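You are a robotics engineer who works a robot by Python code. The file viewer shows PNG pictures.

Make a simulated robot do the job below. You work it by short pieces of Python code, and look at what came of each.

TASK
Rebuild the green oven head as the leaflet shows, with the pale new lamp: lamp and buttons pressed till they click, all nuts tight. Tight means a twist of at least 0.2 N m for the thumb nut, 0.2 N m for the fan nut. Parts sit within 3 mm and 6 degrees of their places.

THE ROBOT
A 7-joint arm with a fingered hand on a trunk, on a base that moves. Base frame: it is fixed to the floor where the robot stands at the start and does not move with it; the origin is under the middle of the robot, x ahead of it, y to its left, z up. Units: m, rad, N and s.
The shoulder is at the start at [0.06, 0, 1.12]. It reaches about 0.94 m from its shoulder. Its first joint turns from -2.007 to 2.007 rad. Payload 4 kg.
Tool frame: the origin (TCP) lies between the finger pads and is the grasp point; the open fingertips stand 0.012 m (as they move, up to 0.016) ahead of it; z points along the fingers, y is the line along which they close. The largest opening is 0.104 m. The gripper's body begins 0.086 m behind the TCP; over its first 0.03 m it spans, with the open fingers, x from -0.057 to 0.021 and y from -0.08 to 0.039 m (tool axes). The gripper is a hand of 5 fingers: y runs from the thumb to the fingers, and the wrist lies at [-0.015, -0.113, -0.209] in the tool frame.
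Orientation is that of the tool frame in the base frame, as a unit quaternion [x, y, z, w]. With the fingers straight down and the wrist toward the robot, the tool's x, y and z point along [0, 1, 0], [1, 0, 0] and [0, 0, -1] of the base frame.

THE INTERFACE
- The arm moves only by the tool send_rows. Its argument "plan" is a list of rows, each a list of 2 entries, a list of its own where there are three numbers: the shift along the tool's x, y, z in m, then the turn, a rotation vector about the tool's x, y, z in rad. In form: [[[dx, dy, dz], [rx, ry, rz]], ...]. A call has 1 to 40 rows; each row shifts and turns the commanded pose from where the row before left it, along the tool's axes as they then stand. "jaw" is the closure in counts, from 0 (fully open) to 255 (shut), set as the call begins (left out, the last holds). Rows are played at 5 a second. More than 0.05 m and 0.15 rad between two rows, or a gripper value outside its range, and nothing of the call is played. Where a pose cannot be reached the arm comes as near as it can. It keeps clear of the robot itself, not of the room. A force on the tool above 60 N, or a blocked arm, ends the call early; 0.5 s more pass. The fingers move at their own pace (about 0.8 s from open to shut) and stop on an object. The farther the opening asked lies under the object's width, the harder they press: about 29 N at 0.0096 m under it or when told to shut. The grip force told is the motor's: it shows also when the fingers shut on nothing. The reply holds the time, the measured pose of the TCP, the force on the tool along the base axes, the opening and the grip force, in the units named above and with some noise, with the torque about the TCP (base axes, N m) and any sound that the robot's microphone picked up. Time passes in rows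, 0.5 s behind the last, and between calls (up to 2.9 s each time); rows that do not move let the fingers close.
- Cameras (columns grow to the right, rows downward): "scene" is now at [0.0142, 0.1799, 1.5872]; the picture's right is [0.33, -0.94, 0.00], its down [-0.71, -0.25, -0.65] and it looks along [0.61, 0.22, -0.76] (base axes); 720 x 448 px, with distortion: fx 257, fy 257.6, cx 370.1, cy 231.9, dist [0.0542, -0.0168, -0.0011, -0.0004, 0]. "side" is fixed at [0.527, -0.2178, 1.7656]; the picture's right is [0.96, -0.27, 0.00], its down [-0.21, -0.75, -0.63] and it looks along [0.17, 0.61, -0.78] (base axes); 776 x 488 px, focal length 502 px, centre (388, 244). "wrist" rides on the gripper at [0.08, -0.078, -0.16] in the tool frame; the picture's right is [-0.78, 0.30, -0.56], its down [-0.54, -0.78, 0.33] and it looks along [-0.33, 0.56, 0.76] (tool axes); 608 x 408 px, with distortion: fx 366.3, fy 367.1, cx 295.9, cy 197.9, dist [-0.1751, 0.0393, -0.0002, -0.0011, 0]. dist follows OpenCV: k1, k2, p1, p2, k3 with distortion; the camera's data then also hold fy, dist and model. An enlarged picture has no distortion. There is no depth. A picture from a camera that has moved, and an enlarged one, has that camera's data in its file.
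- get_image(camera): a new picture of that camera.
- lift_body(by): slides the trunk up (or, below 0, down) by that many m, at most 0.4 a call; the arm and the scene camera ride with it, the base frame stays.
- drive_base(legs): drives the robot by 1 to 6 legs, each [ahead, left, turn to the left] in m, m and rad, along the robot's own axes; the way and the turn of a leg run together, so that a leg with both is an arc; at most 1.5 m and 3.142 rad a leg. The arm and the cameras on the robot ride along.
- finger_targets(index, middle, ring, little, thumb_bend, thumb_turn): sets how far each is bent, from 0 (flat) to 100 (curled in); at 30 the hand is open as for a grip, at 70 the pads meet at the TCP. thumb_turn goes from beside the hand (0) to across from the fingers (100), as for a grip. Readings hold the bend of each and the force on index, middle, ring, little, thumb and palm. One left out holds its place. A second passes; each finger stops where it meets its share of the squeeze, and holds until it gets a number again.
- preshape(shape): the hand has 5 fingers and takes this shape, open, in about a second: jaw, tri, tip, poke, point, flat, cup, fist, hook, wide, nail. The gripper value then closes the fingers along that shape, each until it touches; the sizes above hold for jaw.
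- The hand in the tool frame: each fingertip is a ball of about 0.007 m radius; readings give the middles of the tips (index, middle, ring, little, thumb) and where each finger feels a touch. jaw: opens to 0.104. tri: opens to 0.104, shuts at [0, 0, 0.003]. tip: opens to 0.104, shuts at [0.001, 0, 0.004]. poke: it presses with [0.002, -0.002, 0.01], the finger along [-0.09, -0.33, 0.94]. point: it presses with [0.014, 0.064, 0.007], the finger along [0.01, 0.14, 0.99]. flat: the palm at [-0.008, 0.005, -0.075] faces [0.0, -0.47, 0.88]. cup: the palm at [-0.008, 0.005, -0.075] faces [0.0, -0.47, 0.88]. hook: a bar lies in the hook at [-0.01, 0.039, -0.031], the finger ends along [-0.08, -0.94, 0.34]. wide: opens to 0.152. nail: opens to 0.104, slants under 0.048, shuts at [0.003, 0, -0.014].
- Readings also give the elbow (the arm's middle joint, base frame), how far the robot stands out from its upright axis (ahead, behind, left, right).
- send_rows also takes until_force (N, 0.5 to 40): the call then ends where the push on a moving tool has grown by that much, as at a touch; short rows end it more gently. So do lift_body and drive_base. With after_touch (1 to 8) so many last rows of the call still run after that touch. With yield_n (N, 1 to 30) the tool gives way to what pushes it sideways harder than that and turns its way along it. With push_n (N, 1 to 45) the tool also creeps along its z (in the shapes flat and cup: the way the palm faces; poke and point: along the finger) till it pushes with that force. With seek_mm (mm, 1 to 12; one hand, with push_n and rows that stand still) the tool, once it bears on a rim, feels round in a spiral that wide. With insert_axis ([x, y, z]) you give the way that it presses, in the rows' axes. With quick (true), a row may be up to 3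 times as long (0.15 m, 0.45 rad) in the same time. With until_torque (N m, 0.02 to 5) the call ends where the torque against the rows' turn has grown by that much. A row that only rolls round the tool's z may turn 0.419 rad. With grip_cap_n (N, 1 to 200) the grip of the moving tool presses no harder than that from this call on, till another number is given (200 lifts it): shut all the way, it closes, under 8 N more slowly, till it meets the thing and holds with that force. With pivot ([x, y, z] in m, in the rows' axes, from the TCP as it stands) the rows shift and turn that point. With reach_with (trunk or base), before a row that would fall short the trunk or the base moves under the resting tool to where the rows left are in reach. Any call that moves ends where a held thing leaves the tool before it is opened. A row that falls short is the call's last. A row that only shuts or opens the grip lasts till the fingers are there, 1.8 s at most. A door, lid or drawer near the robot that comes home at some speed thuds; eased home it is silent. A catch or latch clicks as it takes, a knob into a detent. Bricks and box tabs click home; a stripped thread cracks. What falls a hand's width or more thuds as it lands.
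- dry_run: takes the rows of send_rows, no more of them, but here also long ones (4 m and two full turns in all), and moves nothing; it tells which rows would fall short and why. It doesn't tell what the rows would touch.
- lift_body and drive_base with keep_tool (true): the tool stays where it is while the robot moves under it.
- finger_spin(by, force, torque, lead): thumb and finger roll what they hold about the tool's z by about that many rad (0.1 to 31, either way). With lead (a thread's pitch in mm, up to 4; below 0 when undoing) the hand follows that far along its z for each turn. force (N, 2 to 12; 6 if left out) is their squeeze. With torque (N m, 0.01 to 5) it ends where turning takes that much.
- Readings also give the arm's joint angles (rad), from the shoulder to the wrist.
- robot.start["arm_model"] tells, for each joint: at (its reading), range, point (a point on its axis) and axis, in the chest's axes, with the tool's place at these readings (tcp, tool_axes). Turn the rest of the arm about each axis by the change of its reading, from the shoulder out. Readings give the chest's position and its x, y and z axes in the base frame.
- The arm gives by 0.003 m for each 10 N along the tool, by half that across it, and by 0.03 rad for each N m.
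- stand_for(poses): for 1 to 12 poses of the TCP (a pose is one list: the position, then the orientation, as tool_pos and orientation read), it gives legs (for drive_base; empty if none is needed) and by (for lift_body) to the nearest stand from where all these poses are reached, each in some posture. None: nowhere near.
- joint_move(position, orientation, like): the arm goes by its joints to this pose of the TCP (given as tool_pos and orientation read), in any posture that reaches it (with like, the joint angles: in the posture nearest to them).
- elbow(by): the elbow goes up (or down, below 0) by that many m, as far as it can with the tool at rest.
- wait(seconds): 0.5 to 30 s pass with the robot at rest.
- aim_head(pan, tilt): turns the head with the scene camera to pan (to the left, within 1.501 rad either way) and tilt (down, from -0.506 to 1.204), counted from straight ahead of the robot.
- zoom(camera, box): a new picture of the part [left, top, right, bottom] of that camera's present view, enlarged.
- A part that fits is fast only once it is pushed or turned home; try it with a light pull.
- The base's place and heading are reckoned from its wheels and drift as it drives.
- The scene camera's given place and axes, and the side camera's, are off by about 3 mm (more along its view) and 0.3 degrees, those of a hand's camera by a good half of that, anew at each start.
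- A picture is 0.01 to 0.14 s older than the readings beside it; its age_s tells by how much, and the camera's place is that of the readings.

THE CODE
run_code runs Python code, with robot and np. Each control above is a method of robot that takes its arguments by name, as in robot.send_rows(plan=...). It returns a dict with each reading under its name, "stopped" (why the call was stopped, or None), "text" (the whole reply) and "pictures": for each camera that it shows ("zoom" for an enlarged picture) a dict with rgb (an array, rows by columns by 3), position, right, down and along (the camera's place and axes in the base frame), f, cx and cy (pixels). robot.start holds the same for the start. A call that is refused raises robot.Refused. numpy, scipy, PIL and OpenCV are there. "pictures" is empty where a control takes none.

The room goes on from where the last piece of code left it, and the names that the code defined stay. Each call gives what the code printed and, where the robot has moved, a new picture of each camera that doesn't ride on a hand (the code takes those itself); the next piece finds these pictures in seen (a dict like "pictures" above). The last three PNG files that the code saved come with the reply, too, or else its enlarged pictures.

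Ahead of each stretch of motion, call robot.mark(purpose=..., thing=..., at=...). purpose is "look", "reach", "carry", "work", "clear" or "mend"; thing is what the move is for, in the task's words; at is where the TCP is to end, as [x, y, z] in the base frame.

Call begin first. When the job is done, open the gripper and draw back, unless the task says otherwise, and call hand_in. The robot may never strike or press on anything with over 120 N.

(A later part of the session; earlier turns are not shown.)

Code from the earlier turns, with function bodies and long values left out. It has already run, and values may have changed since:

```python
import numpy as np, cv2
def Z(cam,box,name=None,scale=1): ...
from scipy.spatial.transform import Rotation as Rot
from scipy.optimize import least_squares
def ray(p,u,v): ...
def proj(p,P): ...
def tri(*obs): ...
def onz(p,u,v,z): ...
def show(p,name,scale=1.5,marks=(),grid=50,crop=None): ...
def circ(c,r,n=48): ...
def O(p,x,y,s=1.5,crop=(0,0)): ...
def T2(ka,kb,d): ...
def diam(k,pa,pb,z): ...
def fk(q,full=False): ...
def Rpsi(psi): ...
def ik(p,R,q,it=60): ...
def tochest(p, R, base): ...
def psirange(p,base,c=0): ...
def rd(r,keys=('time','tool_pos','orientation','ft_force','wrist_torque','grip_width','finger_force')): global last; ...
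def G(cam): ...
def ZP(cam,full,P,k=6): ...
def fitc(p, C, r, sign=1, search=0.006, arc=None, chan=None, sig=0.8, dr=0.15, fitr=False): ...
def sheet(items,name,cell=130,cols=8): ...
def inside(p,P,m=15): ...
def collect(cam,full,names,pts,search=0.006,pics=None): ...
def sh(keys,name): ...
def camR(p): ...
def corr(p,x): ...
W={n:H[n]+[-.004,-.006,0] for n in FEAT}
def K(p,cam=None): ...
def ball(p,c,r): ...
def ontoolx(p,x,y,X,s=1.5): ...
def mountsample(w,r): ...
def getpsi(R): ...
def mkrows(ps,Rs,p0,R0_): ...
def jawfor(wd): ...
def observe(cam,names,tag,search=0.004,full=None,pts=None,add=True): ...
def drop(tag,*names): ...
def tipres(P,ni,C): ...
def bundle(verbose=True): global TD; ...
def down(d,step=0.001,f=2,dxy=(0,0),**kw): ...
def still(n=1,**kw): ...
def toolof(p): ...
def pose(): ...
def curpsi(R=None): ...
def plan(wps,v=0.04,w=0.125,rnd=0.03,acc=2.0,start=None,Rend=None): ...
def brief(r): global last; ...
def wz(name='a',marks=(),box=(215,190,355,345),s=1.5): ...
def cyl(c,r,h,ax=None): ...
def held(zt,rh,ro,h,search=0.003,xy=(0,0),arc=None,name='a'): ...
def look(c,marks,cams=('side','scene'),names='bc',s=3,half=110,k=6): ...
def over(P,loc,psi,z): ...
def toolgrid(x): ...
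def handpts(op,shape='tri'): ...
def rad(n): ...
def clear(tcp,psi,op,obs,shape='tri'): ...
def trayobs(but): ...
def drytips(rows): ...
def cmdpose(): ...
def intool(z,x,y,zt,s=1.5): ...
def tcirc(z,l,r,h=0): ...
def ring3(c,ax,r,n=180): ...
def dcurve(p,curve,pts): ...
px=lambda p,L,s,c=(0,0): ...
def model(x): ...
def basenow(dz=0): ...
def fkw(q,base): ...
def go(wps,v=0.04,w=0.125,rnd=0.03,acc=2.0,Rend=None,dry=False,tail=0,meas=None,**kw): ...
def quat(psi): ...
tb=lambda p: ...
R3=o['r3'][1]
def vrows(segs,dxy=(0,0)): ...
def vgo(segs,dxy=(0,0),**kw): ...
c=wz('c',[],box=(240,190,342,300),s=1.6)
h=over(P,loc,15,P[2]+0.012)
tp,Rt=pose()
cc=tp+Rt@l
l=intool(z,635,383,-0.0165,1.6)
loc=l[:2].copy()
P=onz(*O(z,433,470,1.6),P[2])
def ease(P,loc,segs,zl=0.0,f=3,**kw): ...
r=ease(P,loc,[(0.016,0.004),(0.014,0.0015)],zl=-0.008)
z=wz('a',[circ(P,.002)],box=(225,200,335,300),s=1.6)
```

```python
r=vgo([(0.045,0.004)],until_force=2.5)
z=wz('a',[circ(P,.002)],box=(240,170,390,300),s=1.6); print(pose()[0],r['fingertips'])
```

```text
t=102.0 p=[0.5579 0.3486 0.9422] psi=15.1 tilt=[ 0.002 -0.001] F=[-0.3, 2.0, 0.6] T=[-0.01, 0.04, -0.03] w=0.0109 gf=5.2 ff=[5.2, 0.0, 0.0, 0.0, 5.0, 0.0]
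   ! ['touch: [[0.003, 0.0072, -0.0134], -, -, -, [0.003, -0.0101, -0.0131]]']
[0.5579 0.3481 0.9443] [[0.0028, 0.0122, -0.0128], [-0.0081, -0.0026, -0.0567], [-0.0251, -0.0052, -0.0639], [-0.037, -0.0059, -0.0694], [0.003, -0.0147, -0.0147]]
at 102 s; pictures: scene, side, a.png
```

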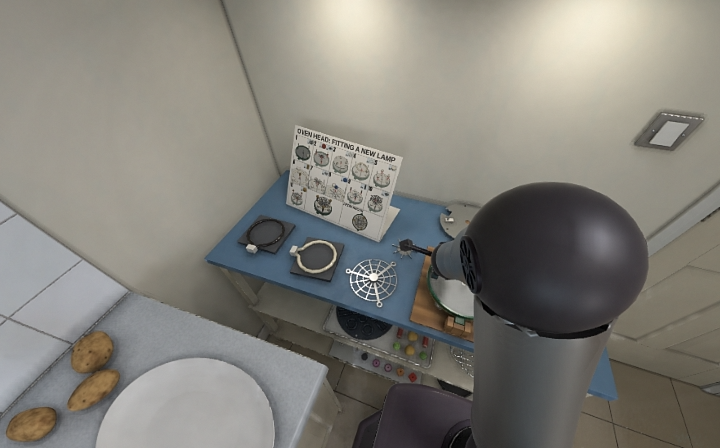

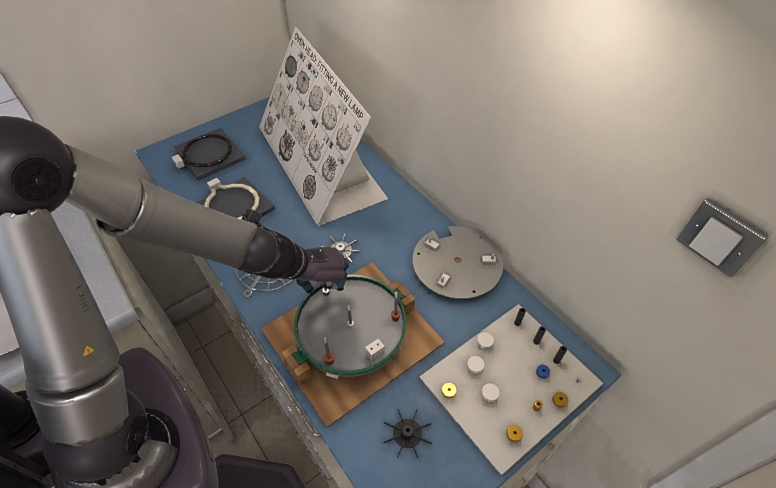

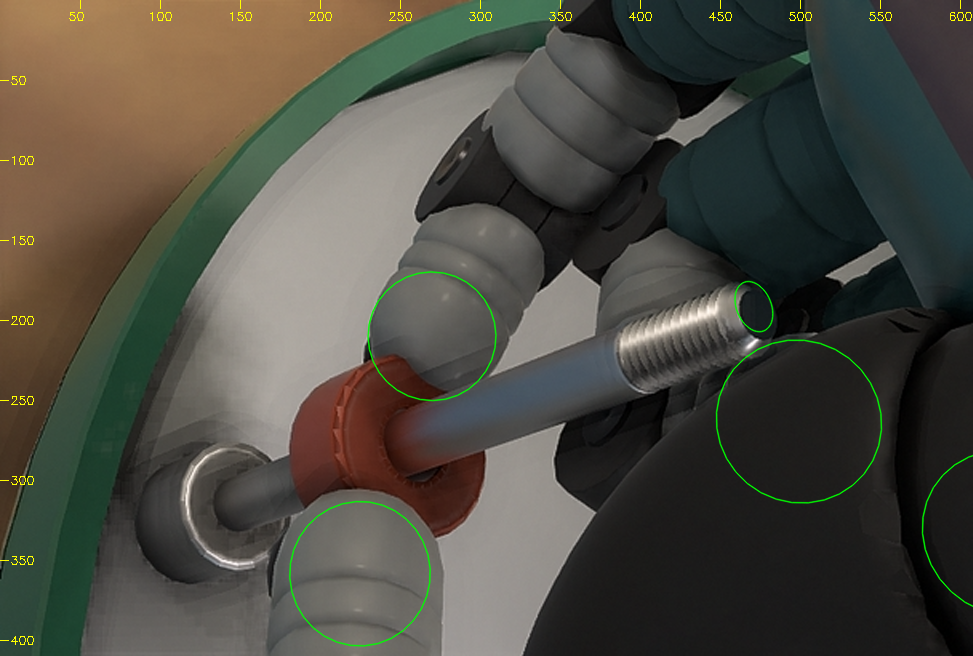

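```python
robot.mark(purpose='clear',thing='red spacer',at=[0.558,0.349,1.03])
r=still(1,jaw=jawfor(0.033))
tp,_=pose()
robot.mark(purpose='reach',thing='black fan',at=[0.638,0.053,0.862])
BF=W['bf']; g=over(BF,(0.003,-0.001),28,0.895)
r=go([[tp[0],tp[1]-.001,1.055,15],[0.61,0.16,1.055,22],[g[0],g[1],1.0,28],g],rnd=0.035)
o=observe('wrist',['bf','n1'],'w6',0.003)
z=wz('a',[circ(BF,.0105)],box=(150,170,400,400),s=1.6)
pp=look(W['postL']-[0,0,.07],[],cams=('side',),names='b',s=3,half=100)
```

```text
t=103.5 p=[0.5577 0.3485 0.9423] psi=15.1 tilt=[0.001 0.002] F=[0.0, 0.5, -0.3] T=[0.0, -0.01, 0.0] w=0.033 gf=0.0 ff=[0.0, 0.0, 0.0, 0.1, 0.0, 0.0]
   ! ['mean force: [-0.01, 0.53, -0.1]']
t=107.4 p=[0.6395 0.0508 0.8934] psi=27.8 tilt=[0.004 0.002] F=[0.0, -0.8, 0.3] T=[0.04, -0.01, -0.02] w=0.0327 gf=0.1 ff=[0.1, 0.0, 0.0, 0.0, 0.0, 0.0]
   q [0.387, 0.576, -0.312, 2.131, 1.688, 0.588, -2.285]
bf [0.42 0.4 ] 3.67 3.7 | n1 [0.02 0.34] 3.38 4.8 |
at 107 s; pictures: scene, side, obs_wrist.png, a.png, b.png
```

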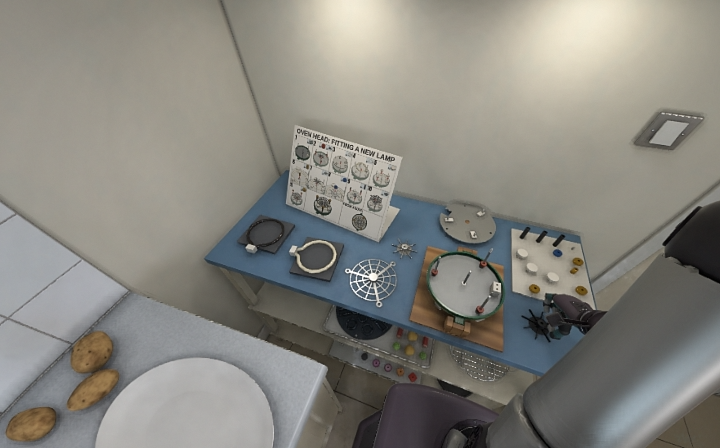

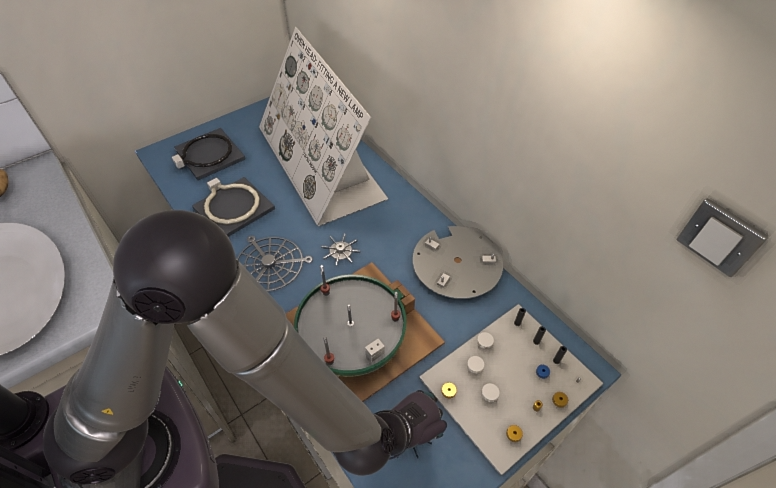

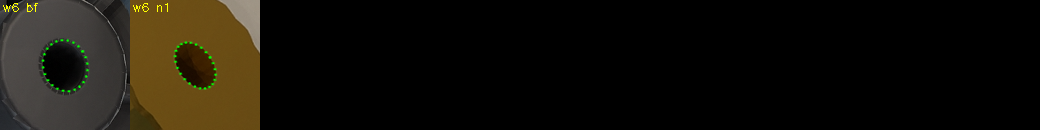

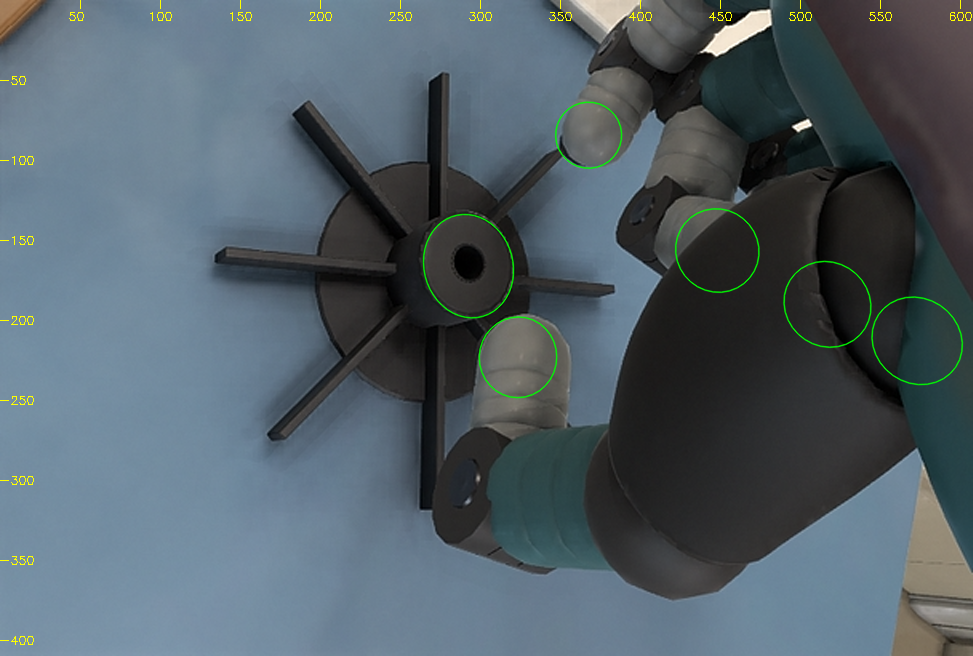

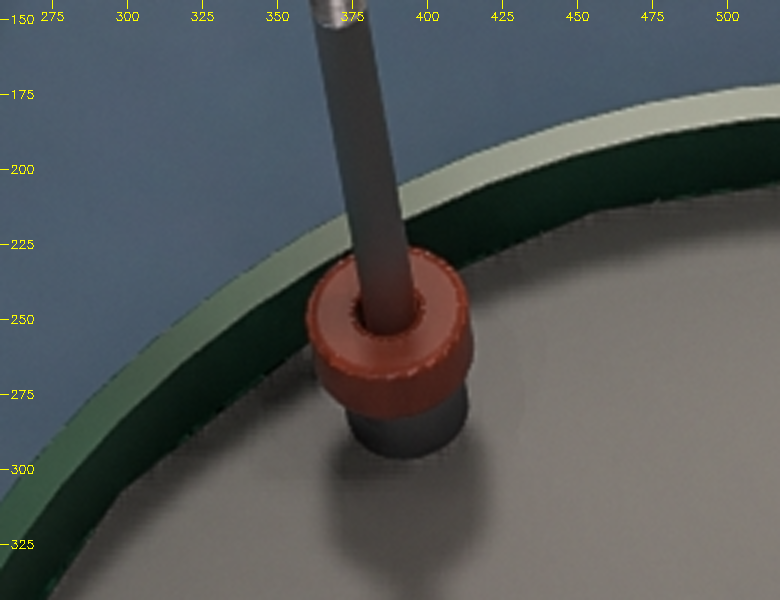

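```python
BF=o['bf'][1]; g=over(BF,(0.0032,-0.0012),28,0.8603)
tp,Rt=pose()
r=vgo([(tp[2]-0.865,0.005),(0.0047,0.0015)],dxy=np.array(g[:2])-tp[:2],until_force=2.5)
tp,Rt=pose(); print(tp,Rt.T@(BF-tp))
z=wz('a',[circ(BF,.0105)],box=(200,160,380,340),s=1.6)
```

```text
t=109.9 p=[0.6407 0.0525 0.8601] psi=27.8 tilt=[0.004 0.002] F=[0.5, 0.4, -0.8] T=[-0.02, -0.04, -0.02] w=0.0327 gf=0.1 ff=[0.0, 0.0, 0.1, 0.0, 0.0, 0.0]
[0.6414 0.0531 0.8606] [ 0.0022 -0.0025 -0.0187]
at 110 s; pictures: scene, side, a.png
```

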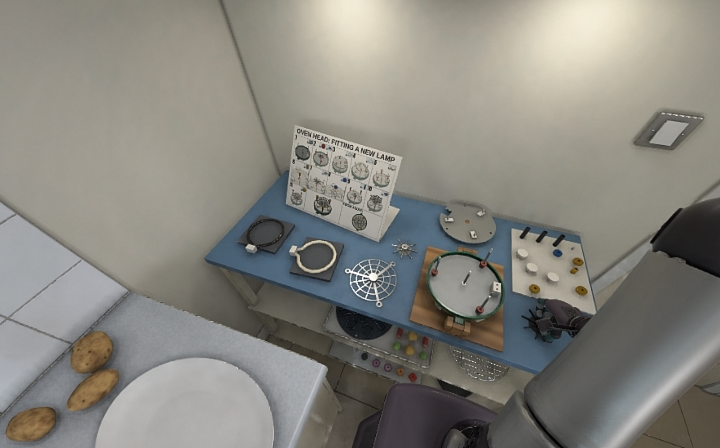

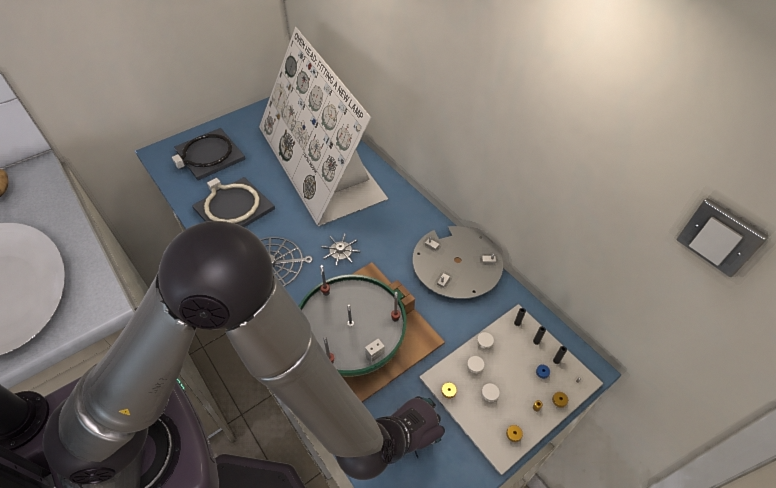

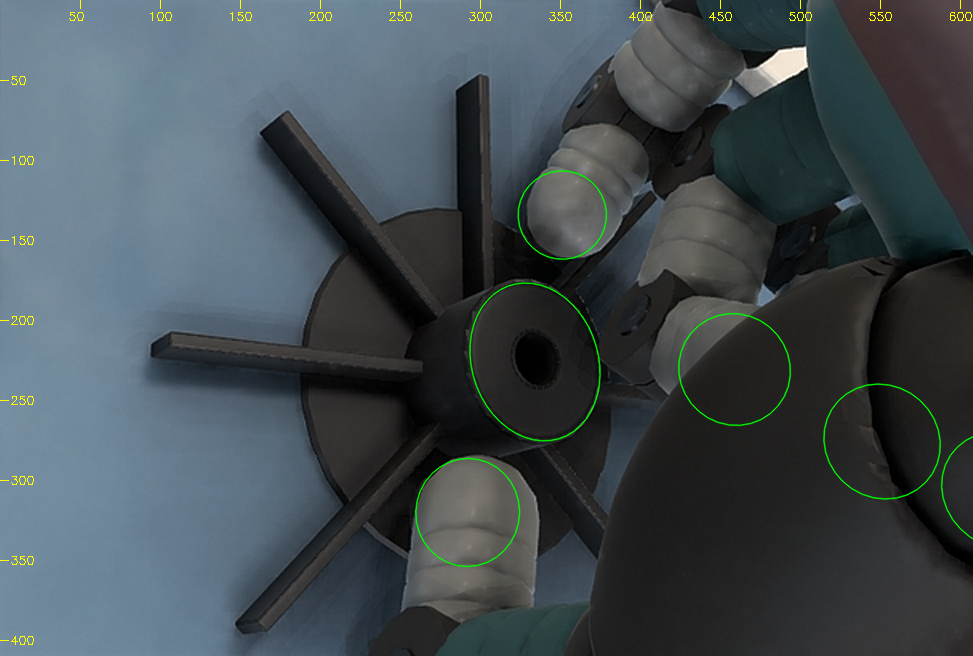

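```python
r=still(1,jaw=255,grip_cap_n=8); print(r['fingertips'])
robot.mark(purpose='carry',thing='black fan',at=[0.588,0.269,0.92])
tp,_=pose(); P=W['shaft']+[-.0002,-.0002,0]; loc=np.array([0.0025,-0.0012])
if r['finger forces'][0]>4 and r['finger forces'][4]>4:
    h=over(P,loc,20,1.03)
    r=go([[tp[0],tp[1],1.05,28],[h[0],h[1],1.05,20],h],rnd=0.07); print(r['fingertips'])
    z=wz('a',[circ(P,.002)],box=(190,190,350,330),s=1.7)
    tp,Rt=pose(); cc=tp+Rt@np.r_[loc,-.0185]
    pp=look(cc,cyl(cc,.0105,.017)+[circ(cc-[0,0,.0155],.0255),circ(P,.002)],s=2.5,half=150)
```

```text
t=111.6 p=[0.6407 0.0524 0.8602] psi=27.8 tilt=[0.002 0.003] F=[0.0, 0.4, 0.5] T=[-0.04, -0.03, -0.01] w=0.0148 gf=8.5 ff=[8.7, 0.1, 0.0, 0.1, 8.6, 0.0]
   ! ['mean force: [-0.09, -0.1, 0.24]', 'touch: [[0.0002, 0.01, -0.0106], -, -, -, [0.0017, -0.0107, -0.0132]]']
[[0.0035, 0.0141, -0.0132], [-0.0081, -0.0041, -0.053], [-0.0247, -0.0069, -0.0612], [-0.0352, -0.0077, -0.0671], [0.0027, -0.0171, -0.0149]]
t=115.4 p=[0.5893 0.2667 1.0297] psi=20.0 tilt=[0.003 0.005] F=[0.6, 0.0, -0.4] T=[-0.01, 0.02, -0.05] w=0.0145 gf=7.9 ff=[8.0, 0.0, 0.0, 0.1, 7.9, 0.0]
   ! ['touch: [[0.0007, 0.0086, -0.0111], -, -, -, [0.0009, -0.011, -0.0127]]']
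   q [-0.356, 0.091, -0.271, 2.197, -0.161, 0.22, 0.25]
[[0.0035, 0.0141, -0.0132], [-0.0085, -0.0023, -0.0593], [-0.0255, -0.0053, -0.0662], [-0.0372, -0.0053, -0.0714], [0.0027, -0.0171, -0.0149]]
at 115 s; pictures: scene, side, a.png, b.png, c.png
```

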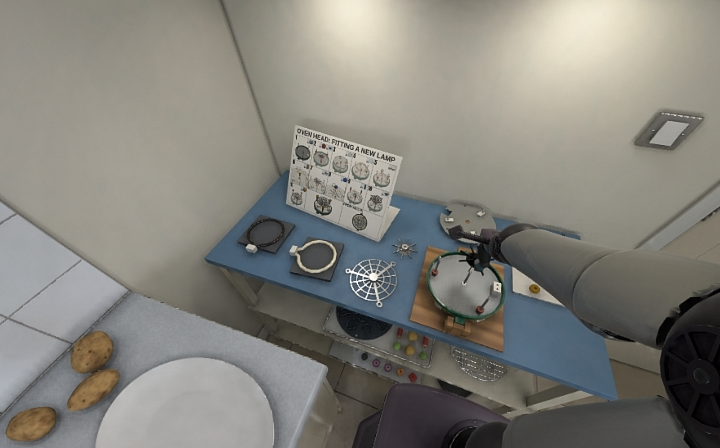

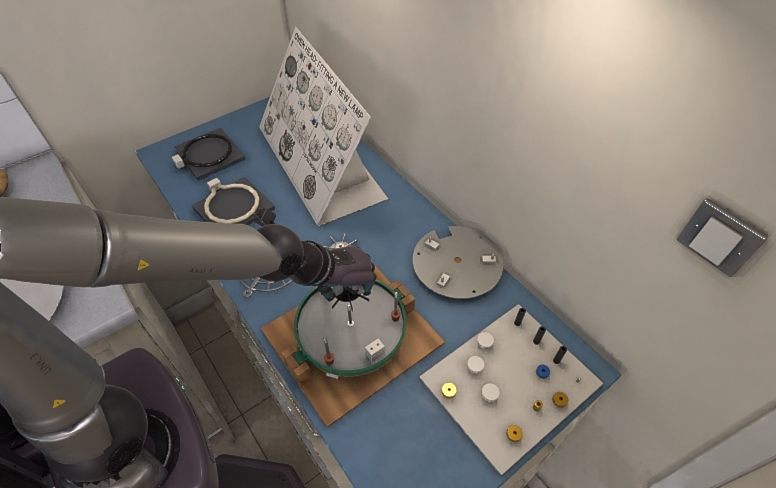

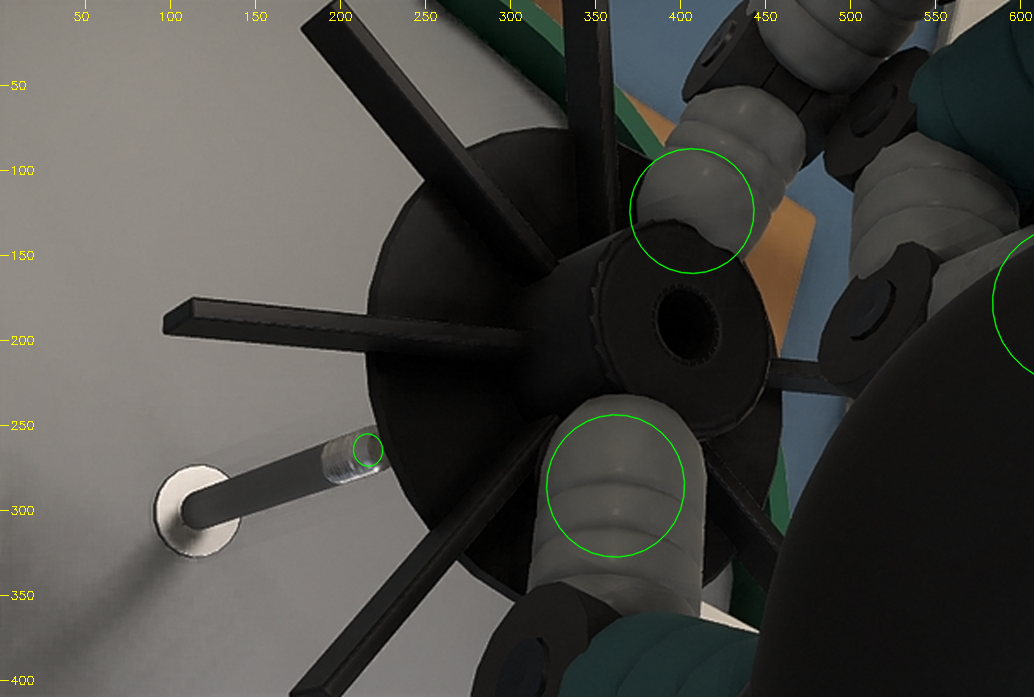

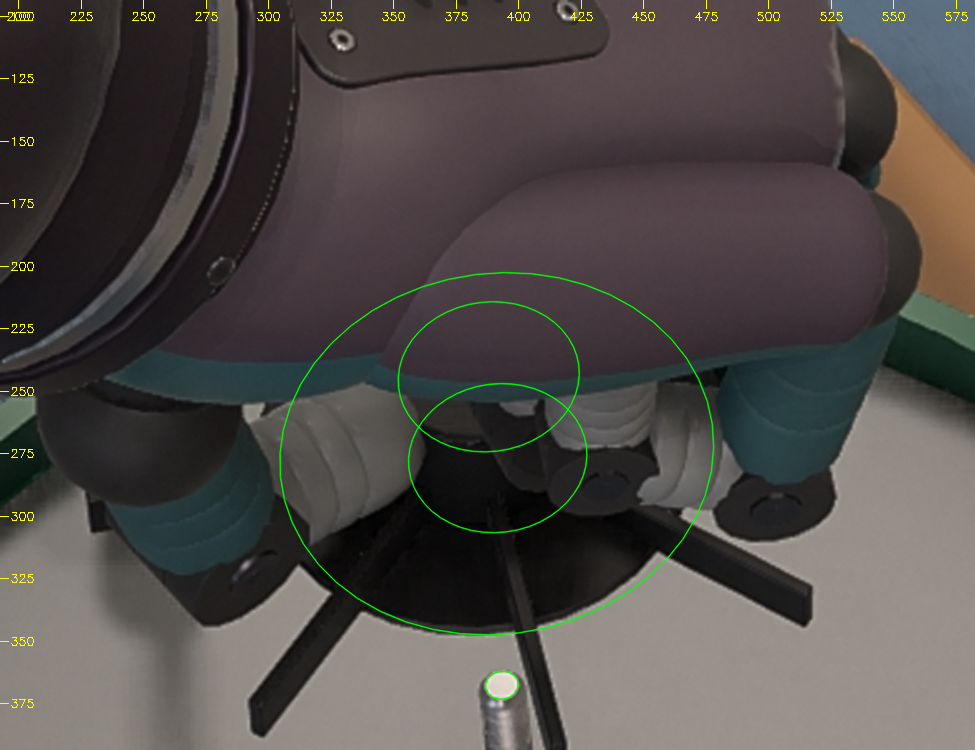

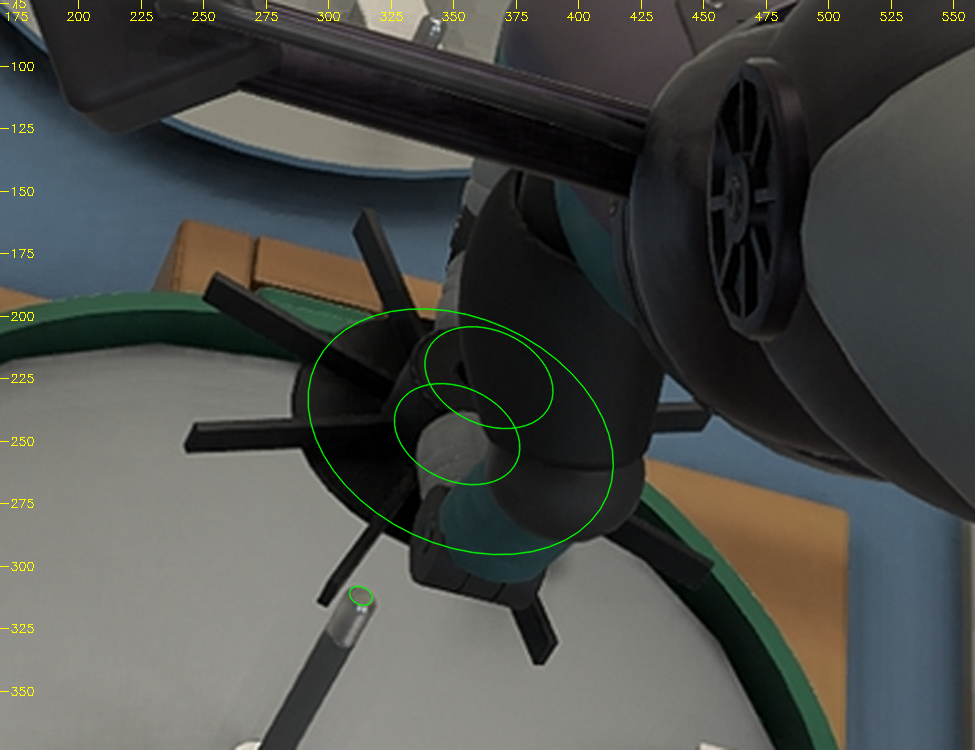

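```python
def cropof(p,c,half): u,v=proj(p,c); return (max(int(u-half*1.3),0),max(int(v-half),0))
sdp,scp=pp; crs=cropof(sdp,cc,150); crc=cropof(scp,cc,150)
def pdist(p,X,uv): return (proj(p,X)-uv)*np.linalg.norm(X-p['position'])/p['f']*1000
def fanmodel(x,Rb_=.0457,h1=.0114,h2=.0168):
    R=Rot.from_rotvec([x[3],x[4],0]).as_matrix()@Rot.from_euler('z',x[5]).as_matrix(); a=np.arange(8)*np.pi/4
    U=np.stack([np.cos(a),np.sin(a),0*a],1)*Rb_
    return x[:3],R,x[:3]+(U-[0,0,h1])@R.T,x[:3]+(U-[0,0,h2])@R.T
tops=[(scp,u) for u in px(scp,[(366,211),(218,276),(193,426),(712,566),(708,405)],2.5,crc)]+[(sdp,u) for u in px(sdp,[(257,701),(806,588)],2.5,crs)]+[(z,u) for u in px(z,[(193,306)],1.7)]
bots=[(scp,u) for u in px(scp,[(204,297),(186,449),(321,603),(541,662)],2.5,crc)]+[(sdp,u) for u in px(sdp,[(259,736),(806,625)],2.5,crs)]+[(z,u) for u in px(z,[(165,327)],1.7)]
disc=px(z,[(368,320),(385,235),(425,180),(545,128),(378,430),(430,530),(525,600),(781,430),(735,555)],1.7); hole=px(z,[(687,323)],1.7)[0]
def f(x):
    c,R,T,Bt=fanmodel(x,x[6],x[7],x[8]); out=[]
    for M,L in((T,tops),(Bt,bots)):
        for p,uv in L:
            d=np.array([pdist(p,X,uv) for X in M]); out+=list(d[np.argmin((d**2).sum(1))])
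    return np.r_[out,2*pdist(z,c,hole),dcurve(z,ring3(c-R[:,2]*(x[8]-.001),R[:,2],x[9]),disc),(x[6]-.0457)/.0005,(x[7]-.0114)/.0005,(x[8]-.0168)/.0005,(x[9]-.0255)/.0005]
o_=least_squares(f,np.r_[cc,0,0,np.radians(-2.5),.0457,.0114,.0168,.0255],x_scale=[.001]*3+[.02]*3+[.001]*4,loss='soft_l1',f_scale=.4); x=o_.x; print(x,np.round(o_.fun,1))
c,R,T,Bt=fanmodel(x,*x[6:9]); print('axis in tool',Rt.T@R[:,2],'top',Rt.T@(c-tp),'bottom',Rt.T@(c-R[:,2]*x[8]-tp))
Pw=onz(*O(z,373,447,1.7),P[2]); print(Pw,Pw-P)
```

```text
[ 0.5887  0.2699  1.0479 -0.0126  0.0455 -0.0198  0.0457  0.0114  0.017   0.0254] [ 0.5 -0.  -0.4 -0.1  0.7 -0.   0.  -0.5  1.2 -0.   0.   0.2  0.5  0.7 -1.5  0.4  0.6 -0.3  0.4 -0.7  0.6 -0.8  0.1 -0.7  0.  -0.8  0.4 -0.5 -1.1
 -0.1 -2.5  0.8  0.5  0.1  0.   0.5  0.3  0.2  0.6  0.6  0.4 -0.   0.1  0.4 -0.1]
axis in tool [-0.0014  0.0422 -0.9991] top [ 0.0042 -0.0018 -0.019 ] bottom [ 0.0042 -0.0025 -0.0021]
[0.5881 0.2687 0.9801] [ 0.0008 -0.0003  0.    ]
at 115 s; pictures: none, as the robot has not moved
```

```python
loc=np.array([0.0042,-0.0025]); P2=(P+Pw)/2
r=go([over(P2,loc,20,P[2]+0.006)],v=0.015,Rend=[-0.035,0,0],meas=True)
r=ease(P2,loc,[(0.006,0.002),(0.016,0.0015)],zl=-0.002)
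z=wz('a',[circ(P2,.002)],box=(220,190,350,310),s=1.6); print(pose()[0])
```

```text
t=117.0 p=[0.5894 0.2654 0.9866] psi=20.0 tilt=[-0.034 -0.   ] F=[0.1, -0.3, -1.1] T=[-0.02, 0.0, -0.04] w=0.0145 gf=7.9 ff=[8.0, 0.1, 0.1, 0.0, 8.0, 0.0]
   ! ['touch: [[0.0011, 0.0106, -0.0108], -, -, -, [0.0014, -0.0117, -0.0113]]']
   q [-0.447, 0.201, -0.374, 2.271, -0.267, 0.005, 0.38]
err [1.38 0.02] z 0.9863
t=119.1 p=[0.5911 0.2656 0.9804] psi=20.0 tilt=[-0.036 -0.002] F=[-0.7, 0.3, 1.1] T=[0.02, 0.0, 0.04] w=0.0146 gf=7.6 ff=[9.2, 0.0, 0.0, 0.0, 10.1, 0.1]
   ! ['touch: [[0.0016, 0.0089, -0.0098], -, -, -, [0.0028, -0.0107, -0.0125]]', "stopped in row 8: the force on the tool changed by as much as was asked; the commanded pose now lies on the row's line, as far along as the tool got"]
[0.5925 0.2665 0.9794]
at 119 s; pictures: scene, side, a.png
```

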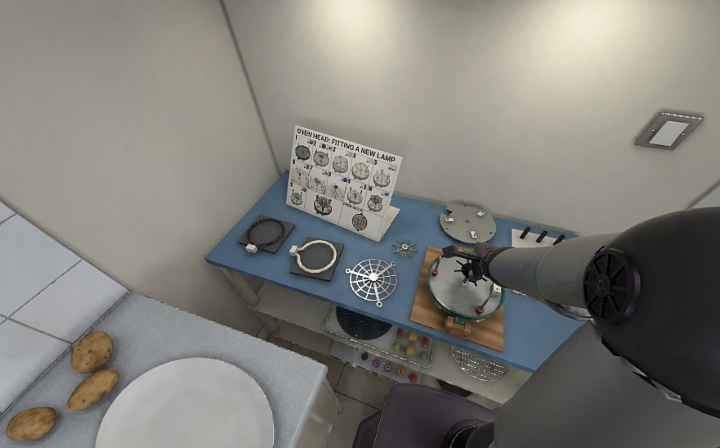

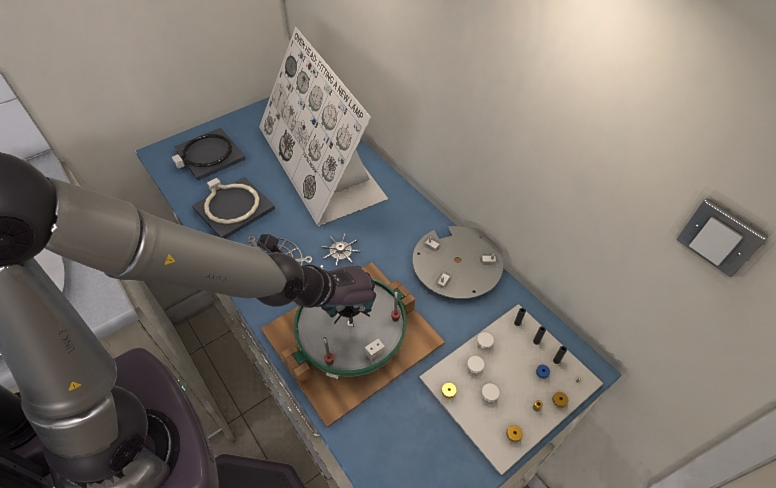

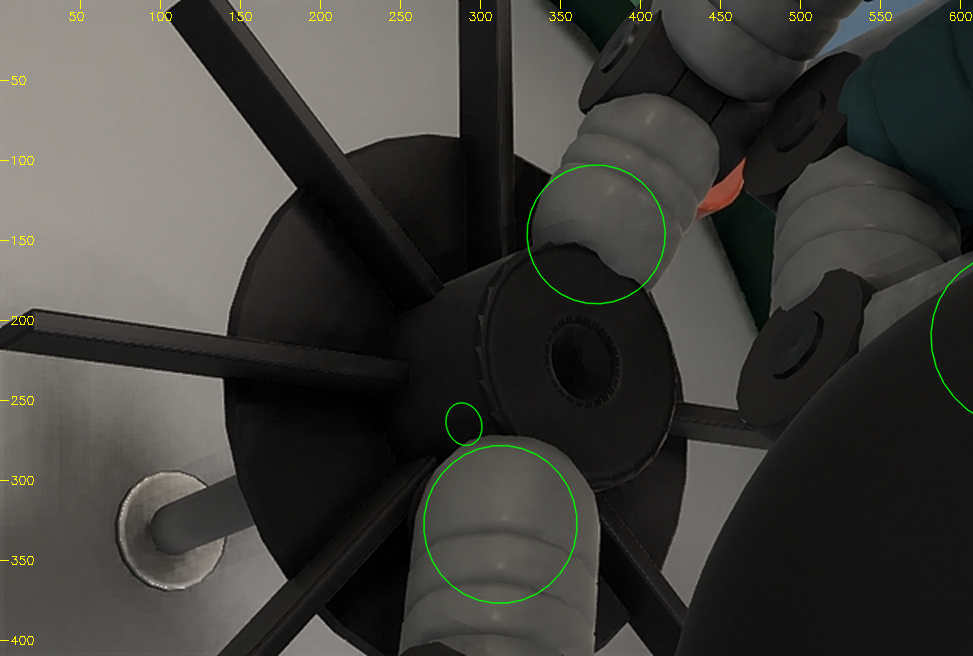

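```python
tp1,Rt1=pose()
c1=tp1+Rt1@(Rt.T@(c-tp)); R1=Rt1@Rt.T@R
def fanlines(c,R,Rb_=.0457,h1=.0114,h2=.017):
    L=[ring3(c,R[:,2],.0105),ring3(c-R[:,2]*h2,R[:,2],.0254),ring3(c,R[:,2],.0036),ring3(c-R[:,2]*h2,R[:,2],.0036)]
    for a in np.arange(8)*np.pi/4:
        u=np.array([np.cos(a),np.sin(a),0]); L.append(c+np.array([u*.03-[0,0,h1],u*Rb_-[0,0,h1],u*Rb_-[0,0,h2],u*.03-[0,0,h2]])@R.T)
    return L
sh_=[circ(P,.002),circ(P-[0,0,.04],.003),circ(P-[0,0,.065],.003)]
pp=look(c1-[0,0,.015],fanlines(c1,R1)+sh_,s=3.5,half=115)
z=K(Z('wrist',(170,150,390,370)),'wrist'); show(z,'a',1.8,marks=fanlines(c1,R1)+sh_)
```

```text
at 119 s; pictures: b.png, c.png, a.png
```

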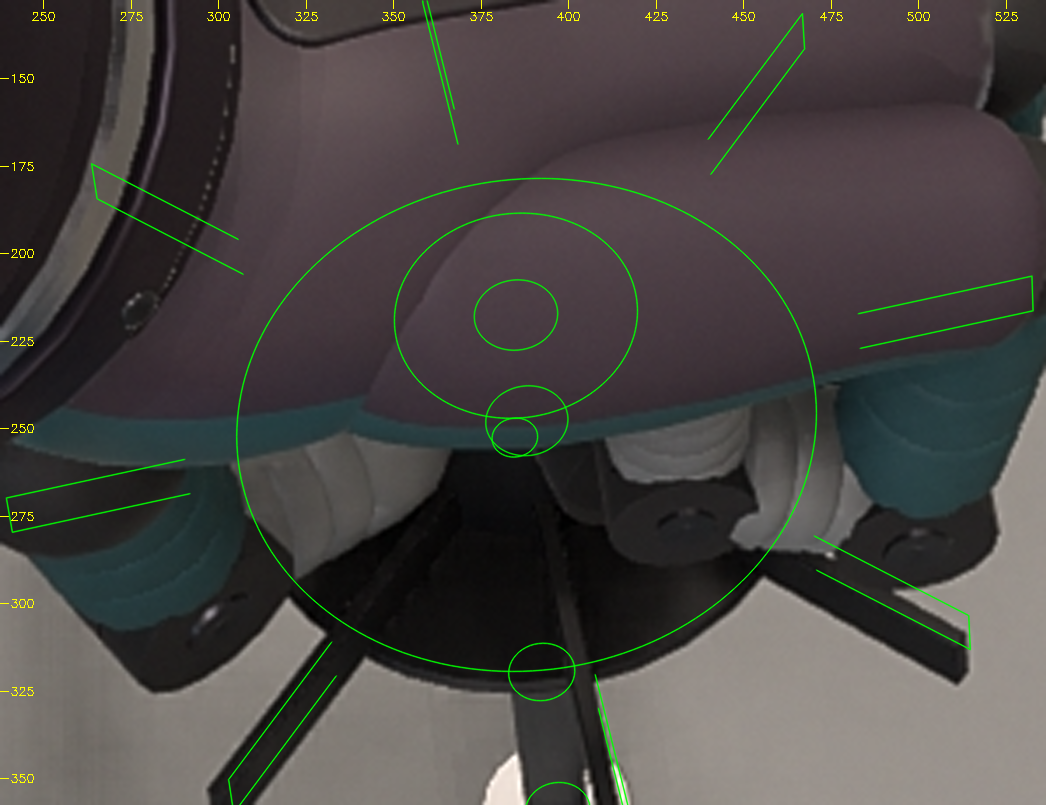

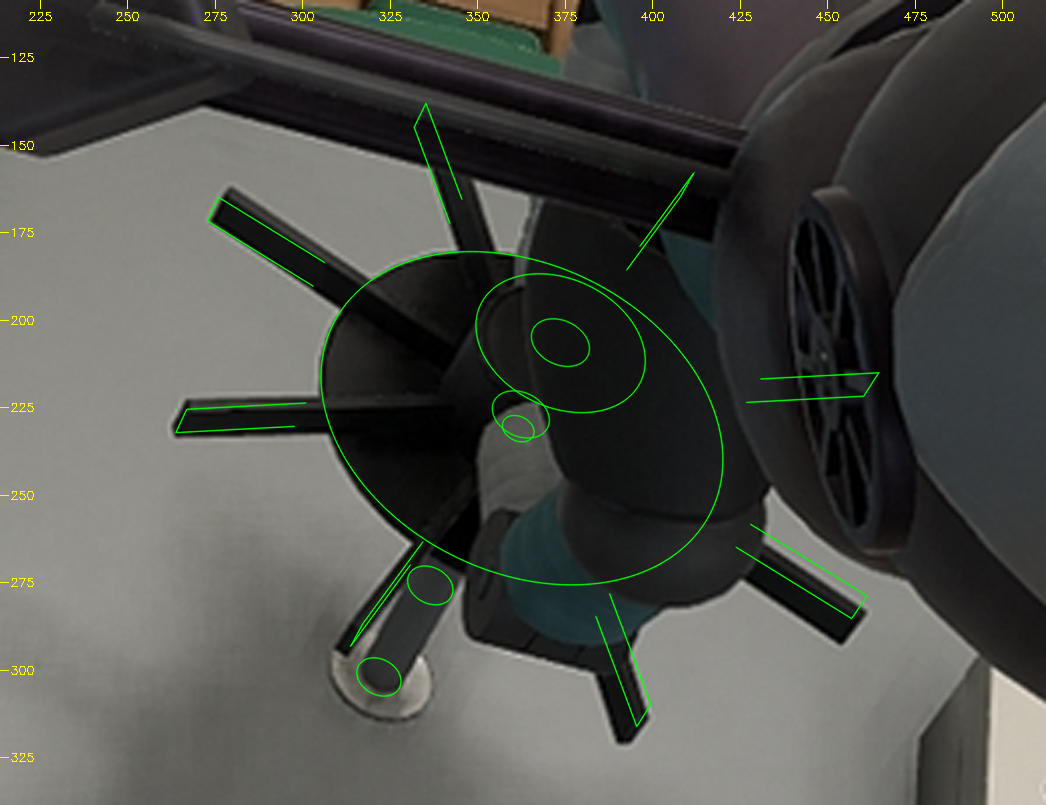

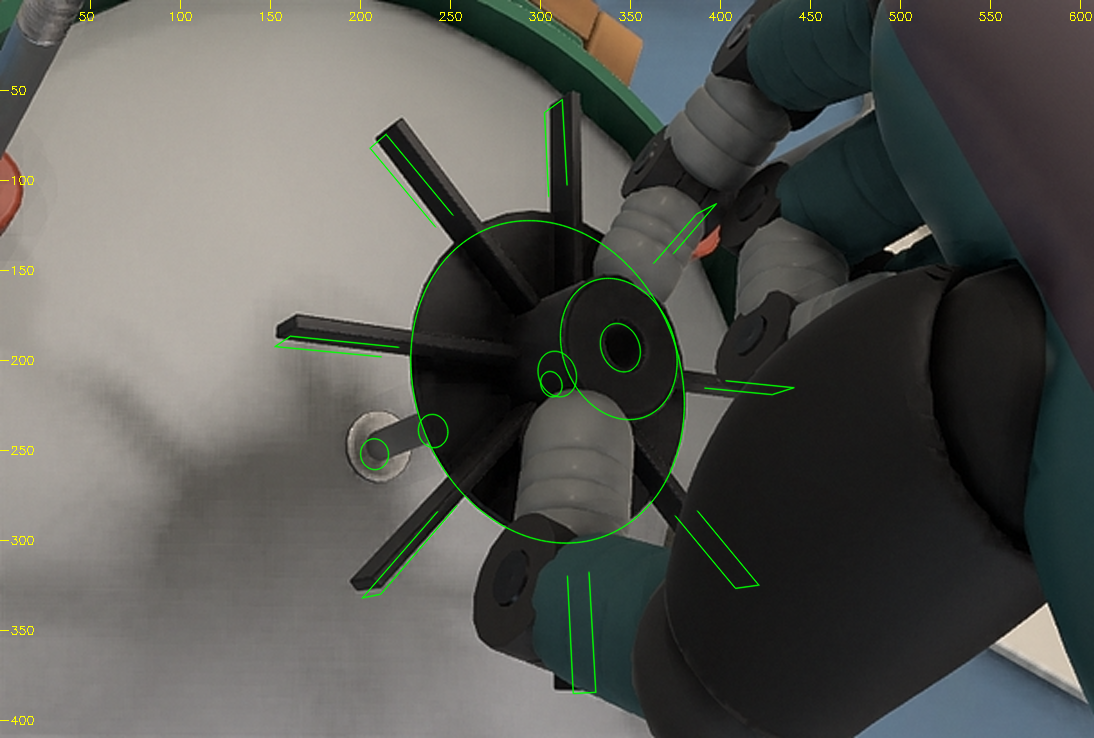

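```python
sdp,scp=pp; crs=cropof(sdp,c1-[0,0,.015],115); crc=cropof(scp,c1-[0,0,.015],115)
tops=[(scp,u) for u in px(scp,[(231,191),(188,403),(863,610)],3.5,crc)]+[(sdp,u) for u in px(sdp,[(966,645)],3.5,crs)]+[(z,u) for u in px(z,[(574,94),(398,123),(297,321)],1.8)]
bots=[(scp,u) for u in px(scp,[(210,216),(175,432),(343,650),(625,741),(843,640)],3.5,crc)]+[(sdp,u) for u in px(sdp,[(961,680)],3.5,crs)]+[(z,u) for u in px(z,[(380,137),(277,331),(355,585)],1.8)]
disc=px(z,[(411,360),(425,280),(455,245),(530,211),(428,450),(500,527),(685,400)],1.8); hole=px(z,[(622,345)],1.8)[0]
x0=x.copy(); x0[:3]=c1; x0[3:5]=0
o_=least_squares(f,x0,x_scale=[.001]*3+[.02]*3+[.001]*4,loss='soft_l1',f_scale=.4); x=o_.x; print(x,np.round(o_.fun,1))
c,R,T,Bt=fanmodel(x,*x[6:9]); tp,Rt=tp1,Rt1; bot=c-R[:,2]*x[8]
print('axis',R[:,2],'in tool',Rt.T@R[:,2],'top',Rt.T@(c-tp),'bottom',Rt.T@(bot-tp),'bot-P',(bot-P)*1000)
sb=onz(*O(z,379,447,1.8),0.915); print('shaft base by wrist',(sb-P)*1000)
```

```text
[ 0.5897  0.2689  0.9968  0.0279 -0.0048 -0.0521  0.0459  0.0113  0.0176  0.0261] [-0.2 -0.6  0.  -0.5 -0.2  0.2  0.8 -0.2 -0.1  0.9 -0.   0.7 -0.2  0.5  0.9 -0.6 -0.  -1.1 -0.3 -0.6 -0.3 -0.6  0.  -0.6  1.4 -0.2 -0.1  0.7  0.1
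  0.6 -0.2  0.3 -0.4  1.4  0.2  0.5  0.   0.5  0.4  0.1  0.1  0.3 -0.2  1.5  1.2]
axis [-0.0048 -0.0279  0.9996] in tool [-0.0279  0.021  -0.9994] top [ 0.0031 -0.0013 -0.0175] bottom [ 0.0036 -0.0016  0.0001] bot-P [ 2.4284  0.385  -0.9212]
shaft base by wrist [  1.7313   0.1765 -65.1405]
at 119 s; pictures: none, as the robot has not moved
```

```python
r=vgo([(-0.001,0.0005),(0.016,0.0015)],dxy=(-0.002,-0.0003),until_force=3)
z=wz('a',[circ(P2,.002)],box=(220,190,350,310),s=1.6); print(pose()[0])
```

```text
t=122.1 p=[0.5891 0.2672 0.9684] psi=20.0 tilt=[-0.034 -0.   ] F=[0.9, 0.8, -0.8] T=[-0.01, 0.03, 0.01] w=0.0145 gf=8.2 ff=[9.7, 0.0, 0.1, 0.1, 7.9, 0.0]
   ! ['touch: [[0.0008, 0.0085, -0.0092], -, -, -, [0.0025, -0.011, -0.0136]]', "stopped in row 13: the force on the tool changed by as much as was asked; the commanded pose now lies on the row's line, as far along as the tool got"]
[0.59   0.2654 0.9681]
at 122 s; pictures: scene, side, a.png
```

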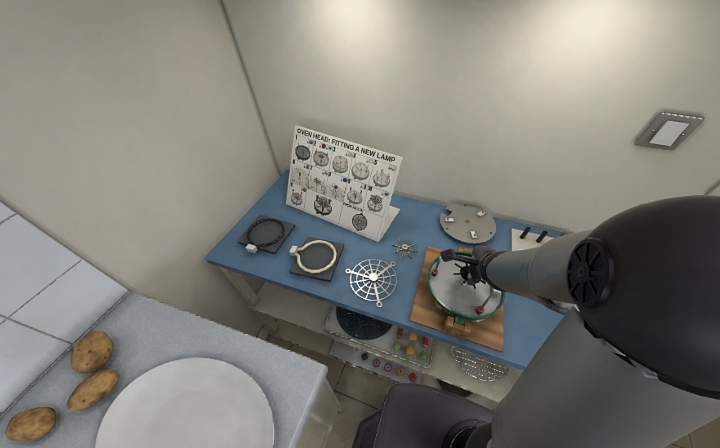

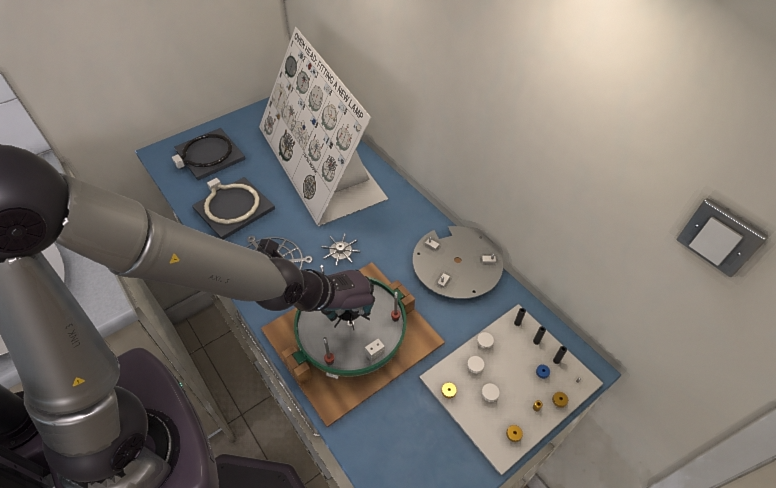

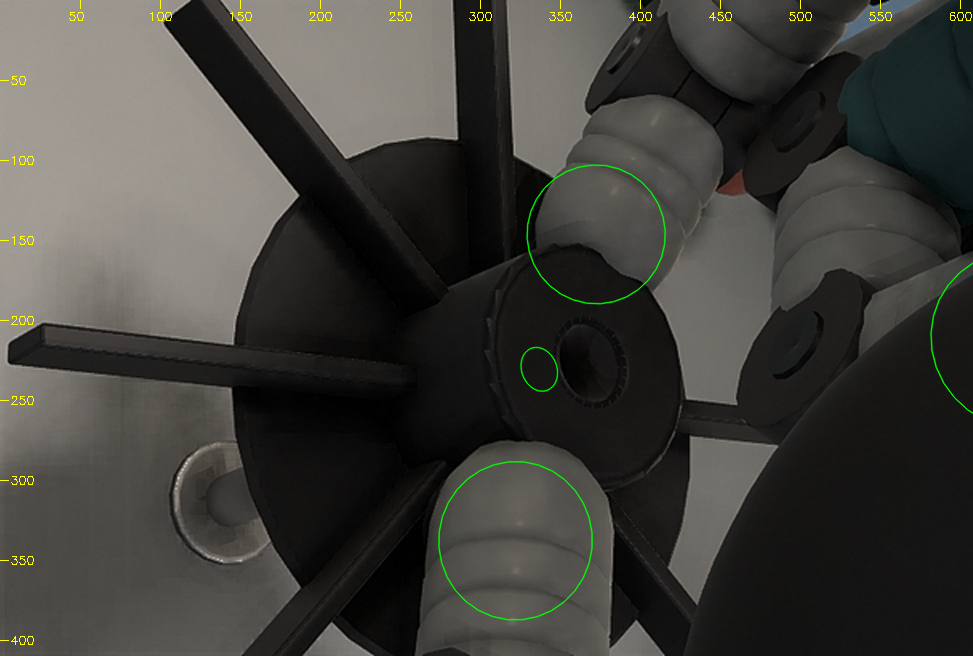

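```python
r=vgo([(0.043,0.004)],until_force=5)
z=wz('a',[circ(P2,.002)],box=(220,170,390,320),s=1.6); print(pose()[0])
```

```text
t=123.1 p=[0.5877 0.2661 0.9669] psi=20.0 tilt=[-0.036 -0.002] F=[0.8, -0.9, 0.1] T=[-0.02, 0.0, -0.04] w=0.0146 gf=7.9 ff=[8.9, 0.0, 0.0, 0.1, 8.3, 0.1]
   ! ['touch: [[0.0012, 0.0093, -0.0103], -, -, -, [0.0025, -0.011, -0.0136]]', "stopped in row 3: the force on the tool changed by as much as was asked; the commanded pose now lies on the row's line, as far along as the tool got"]
[0.5899 0.2649 0.9672]
at 123 s; pictures: scene, side, a.png
```

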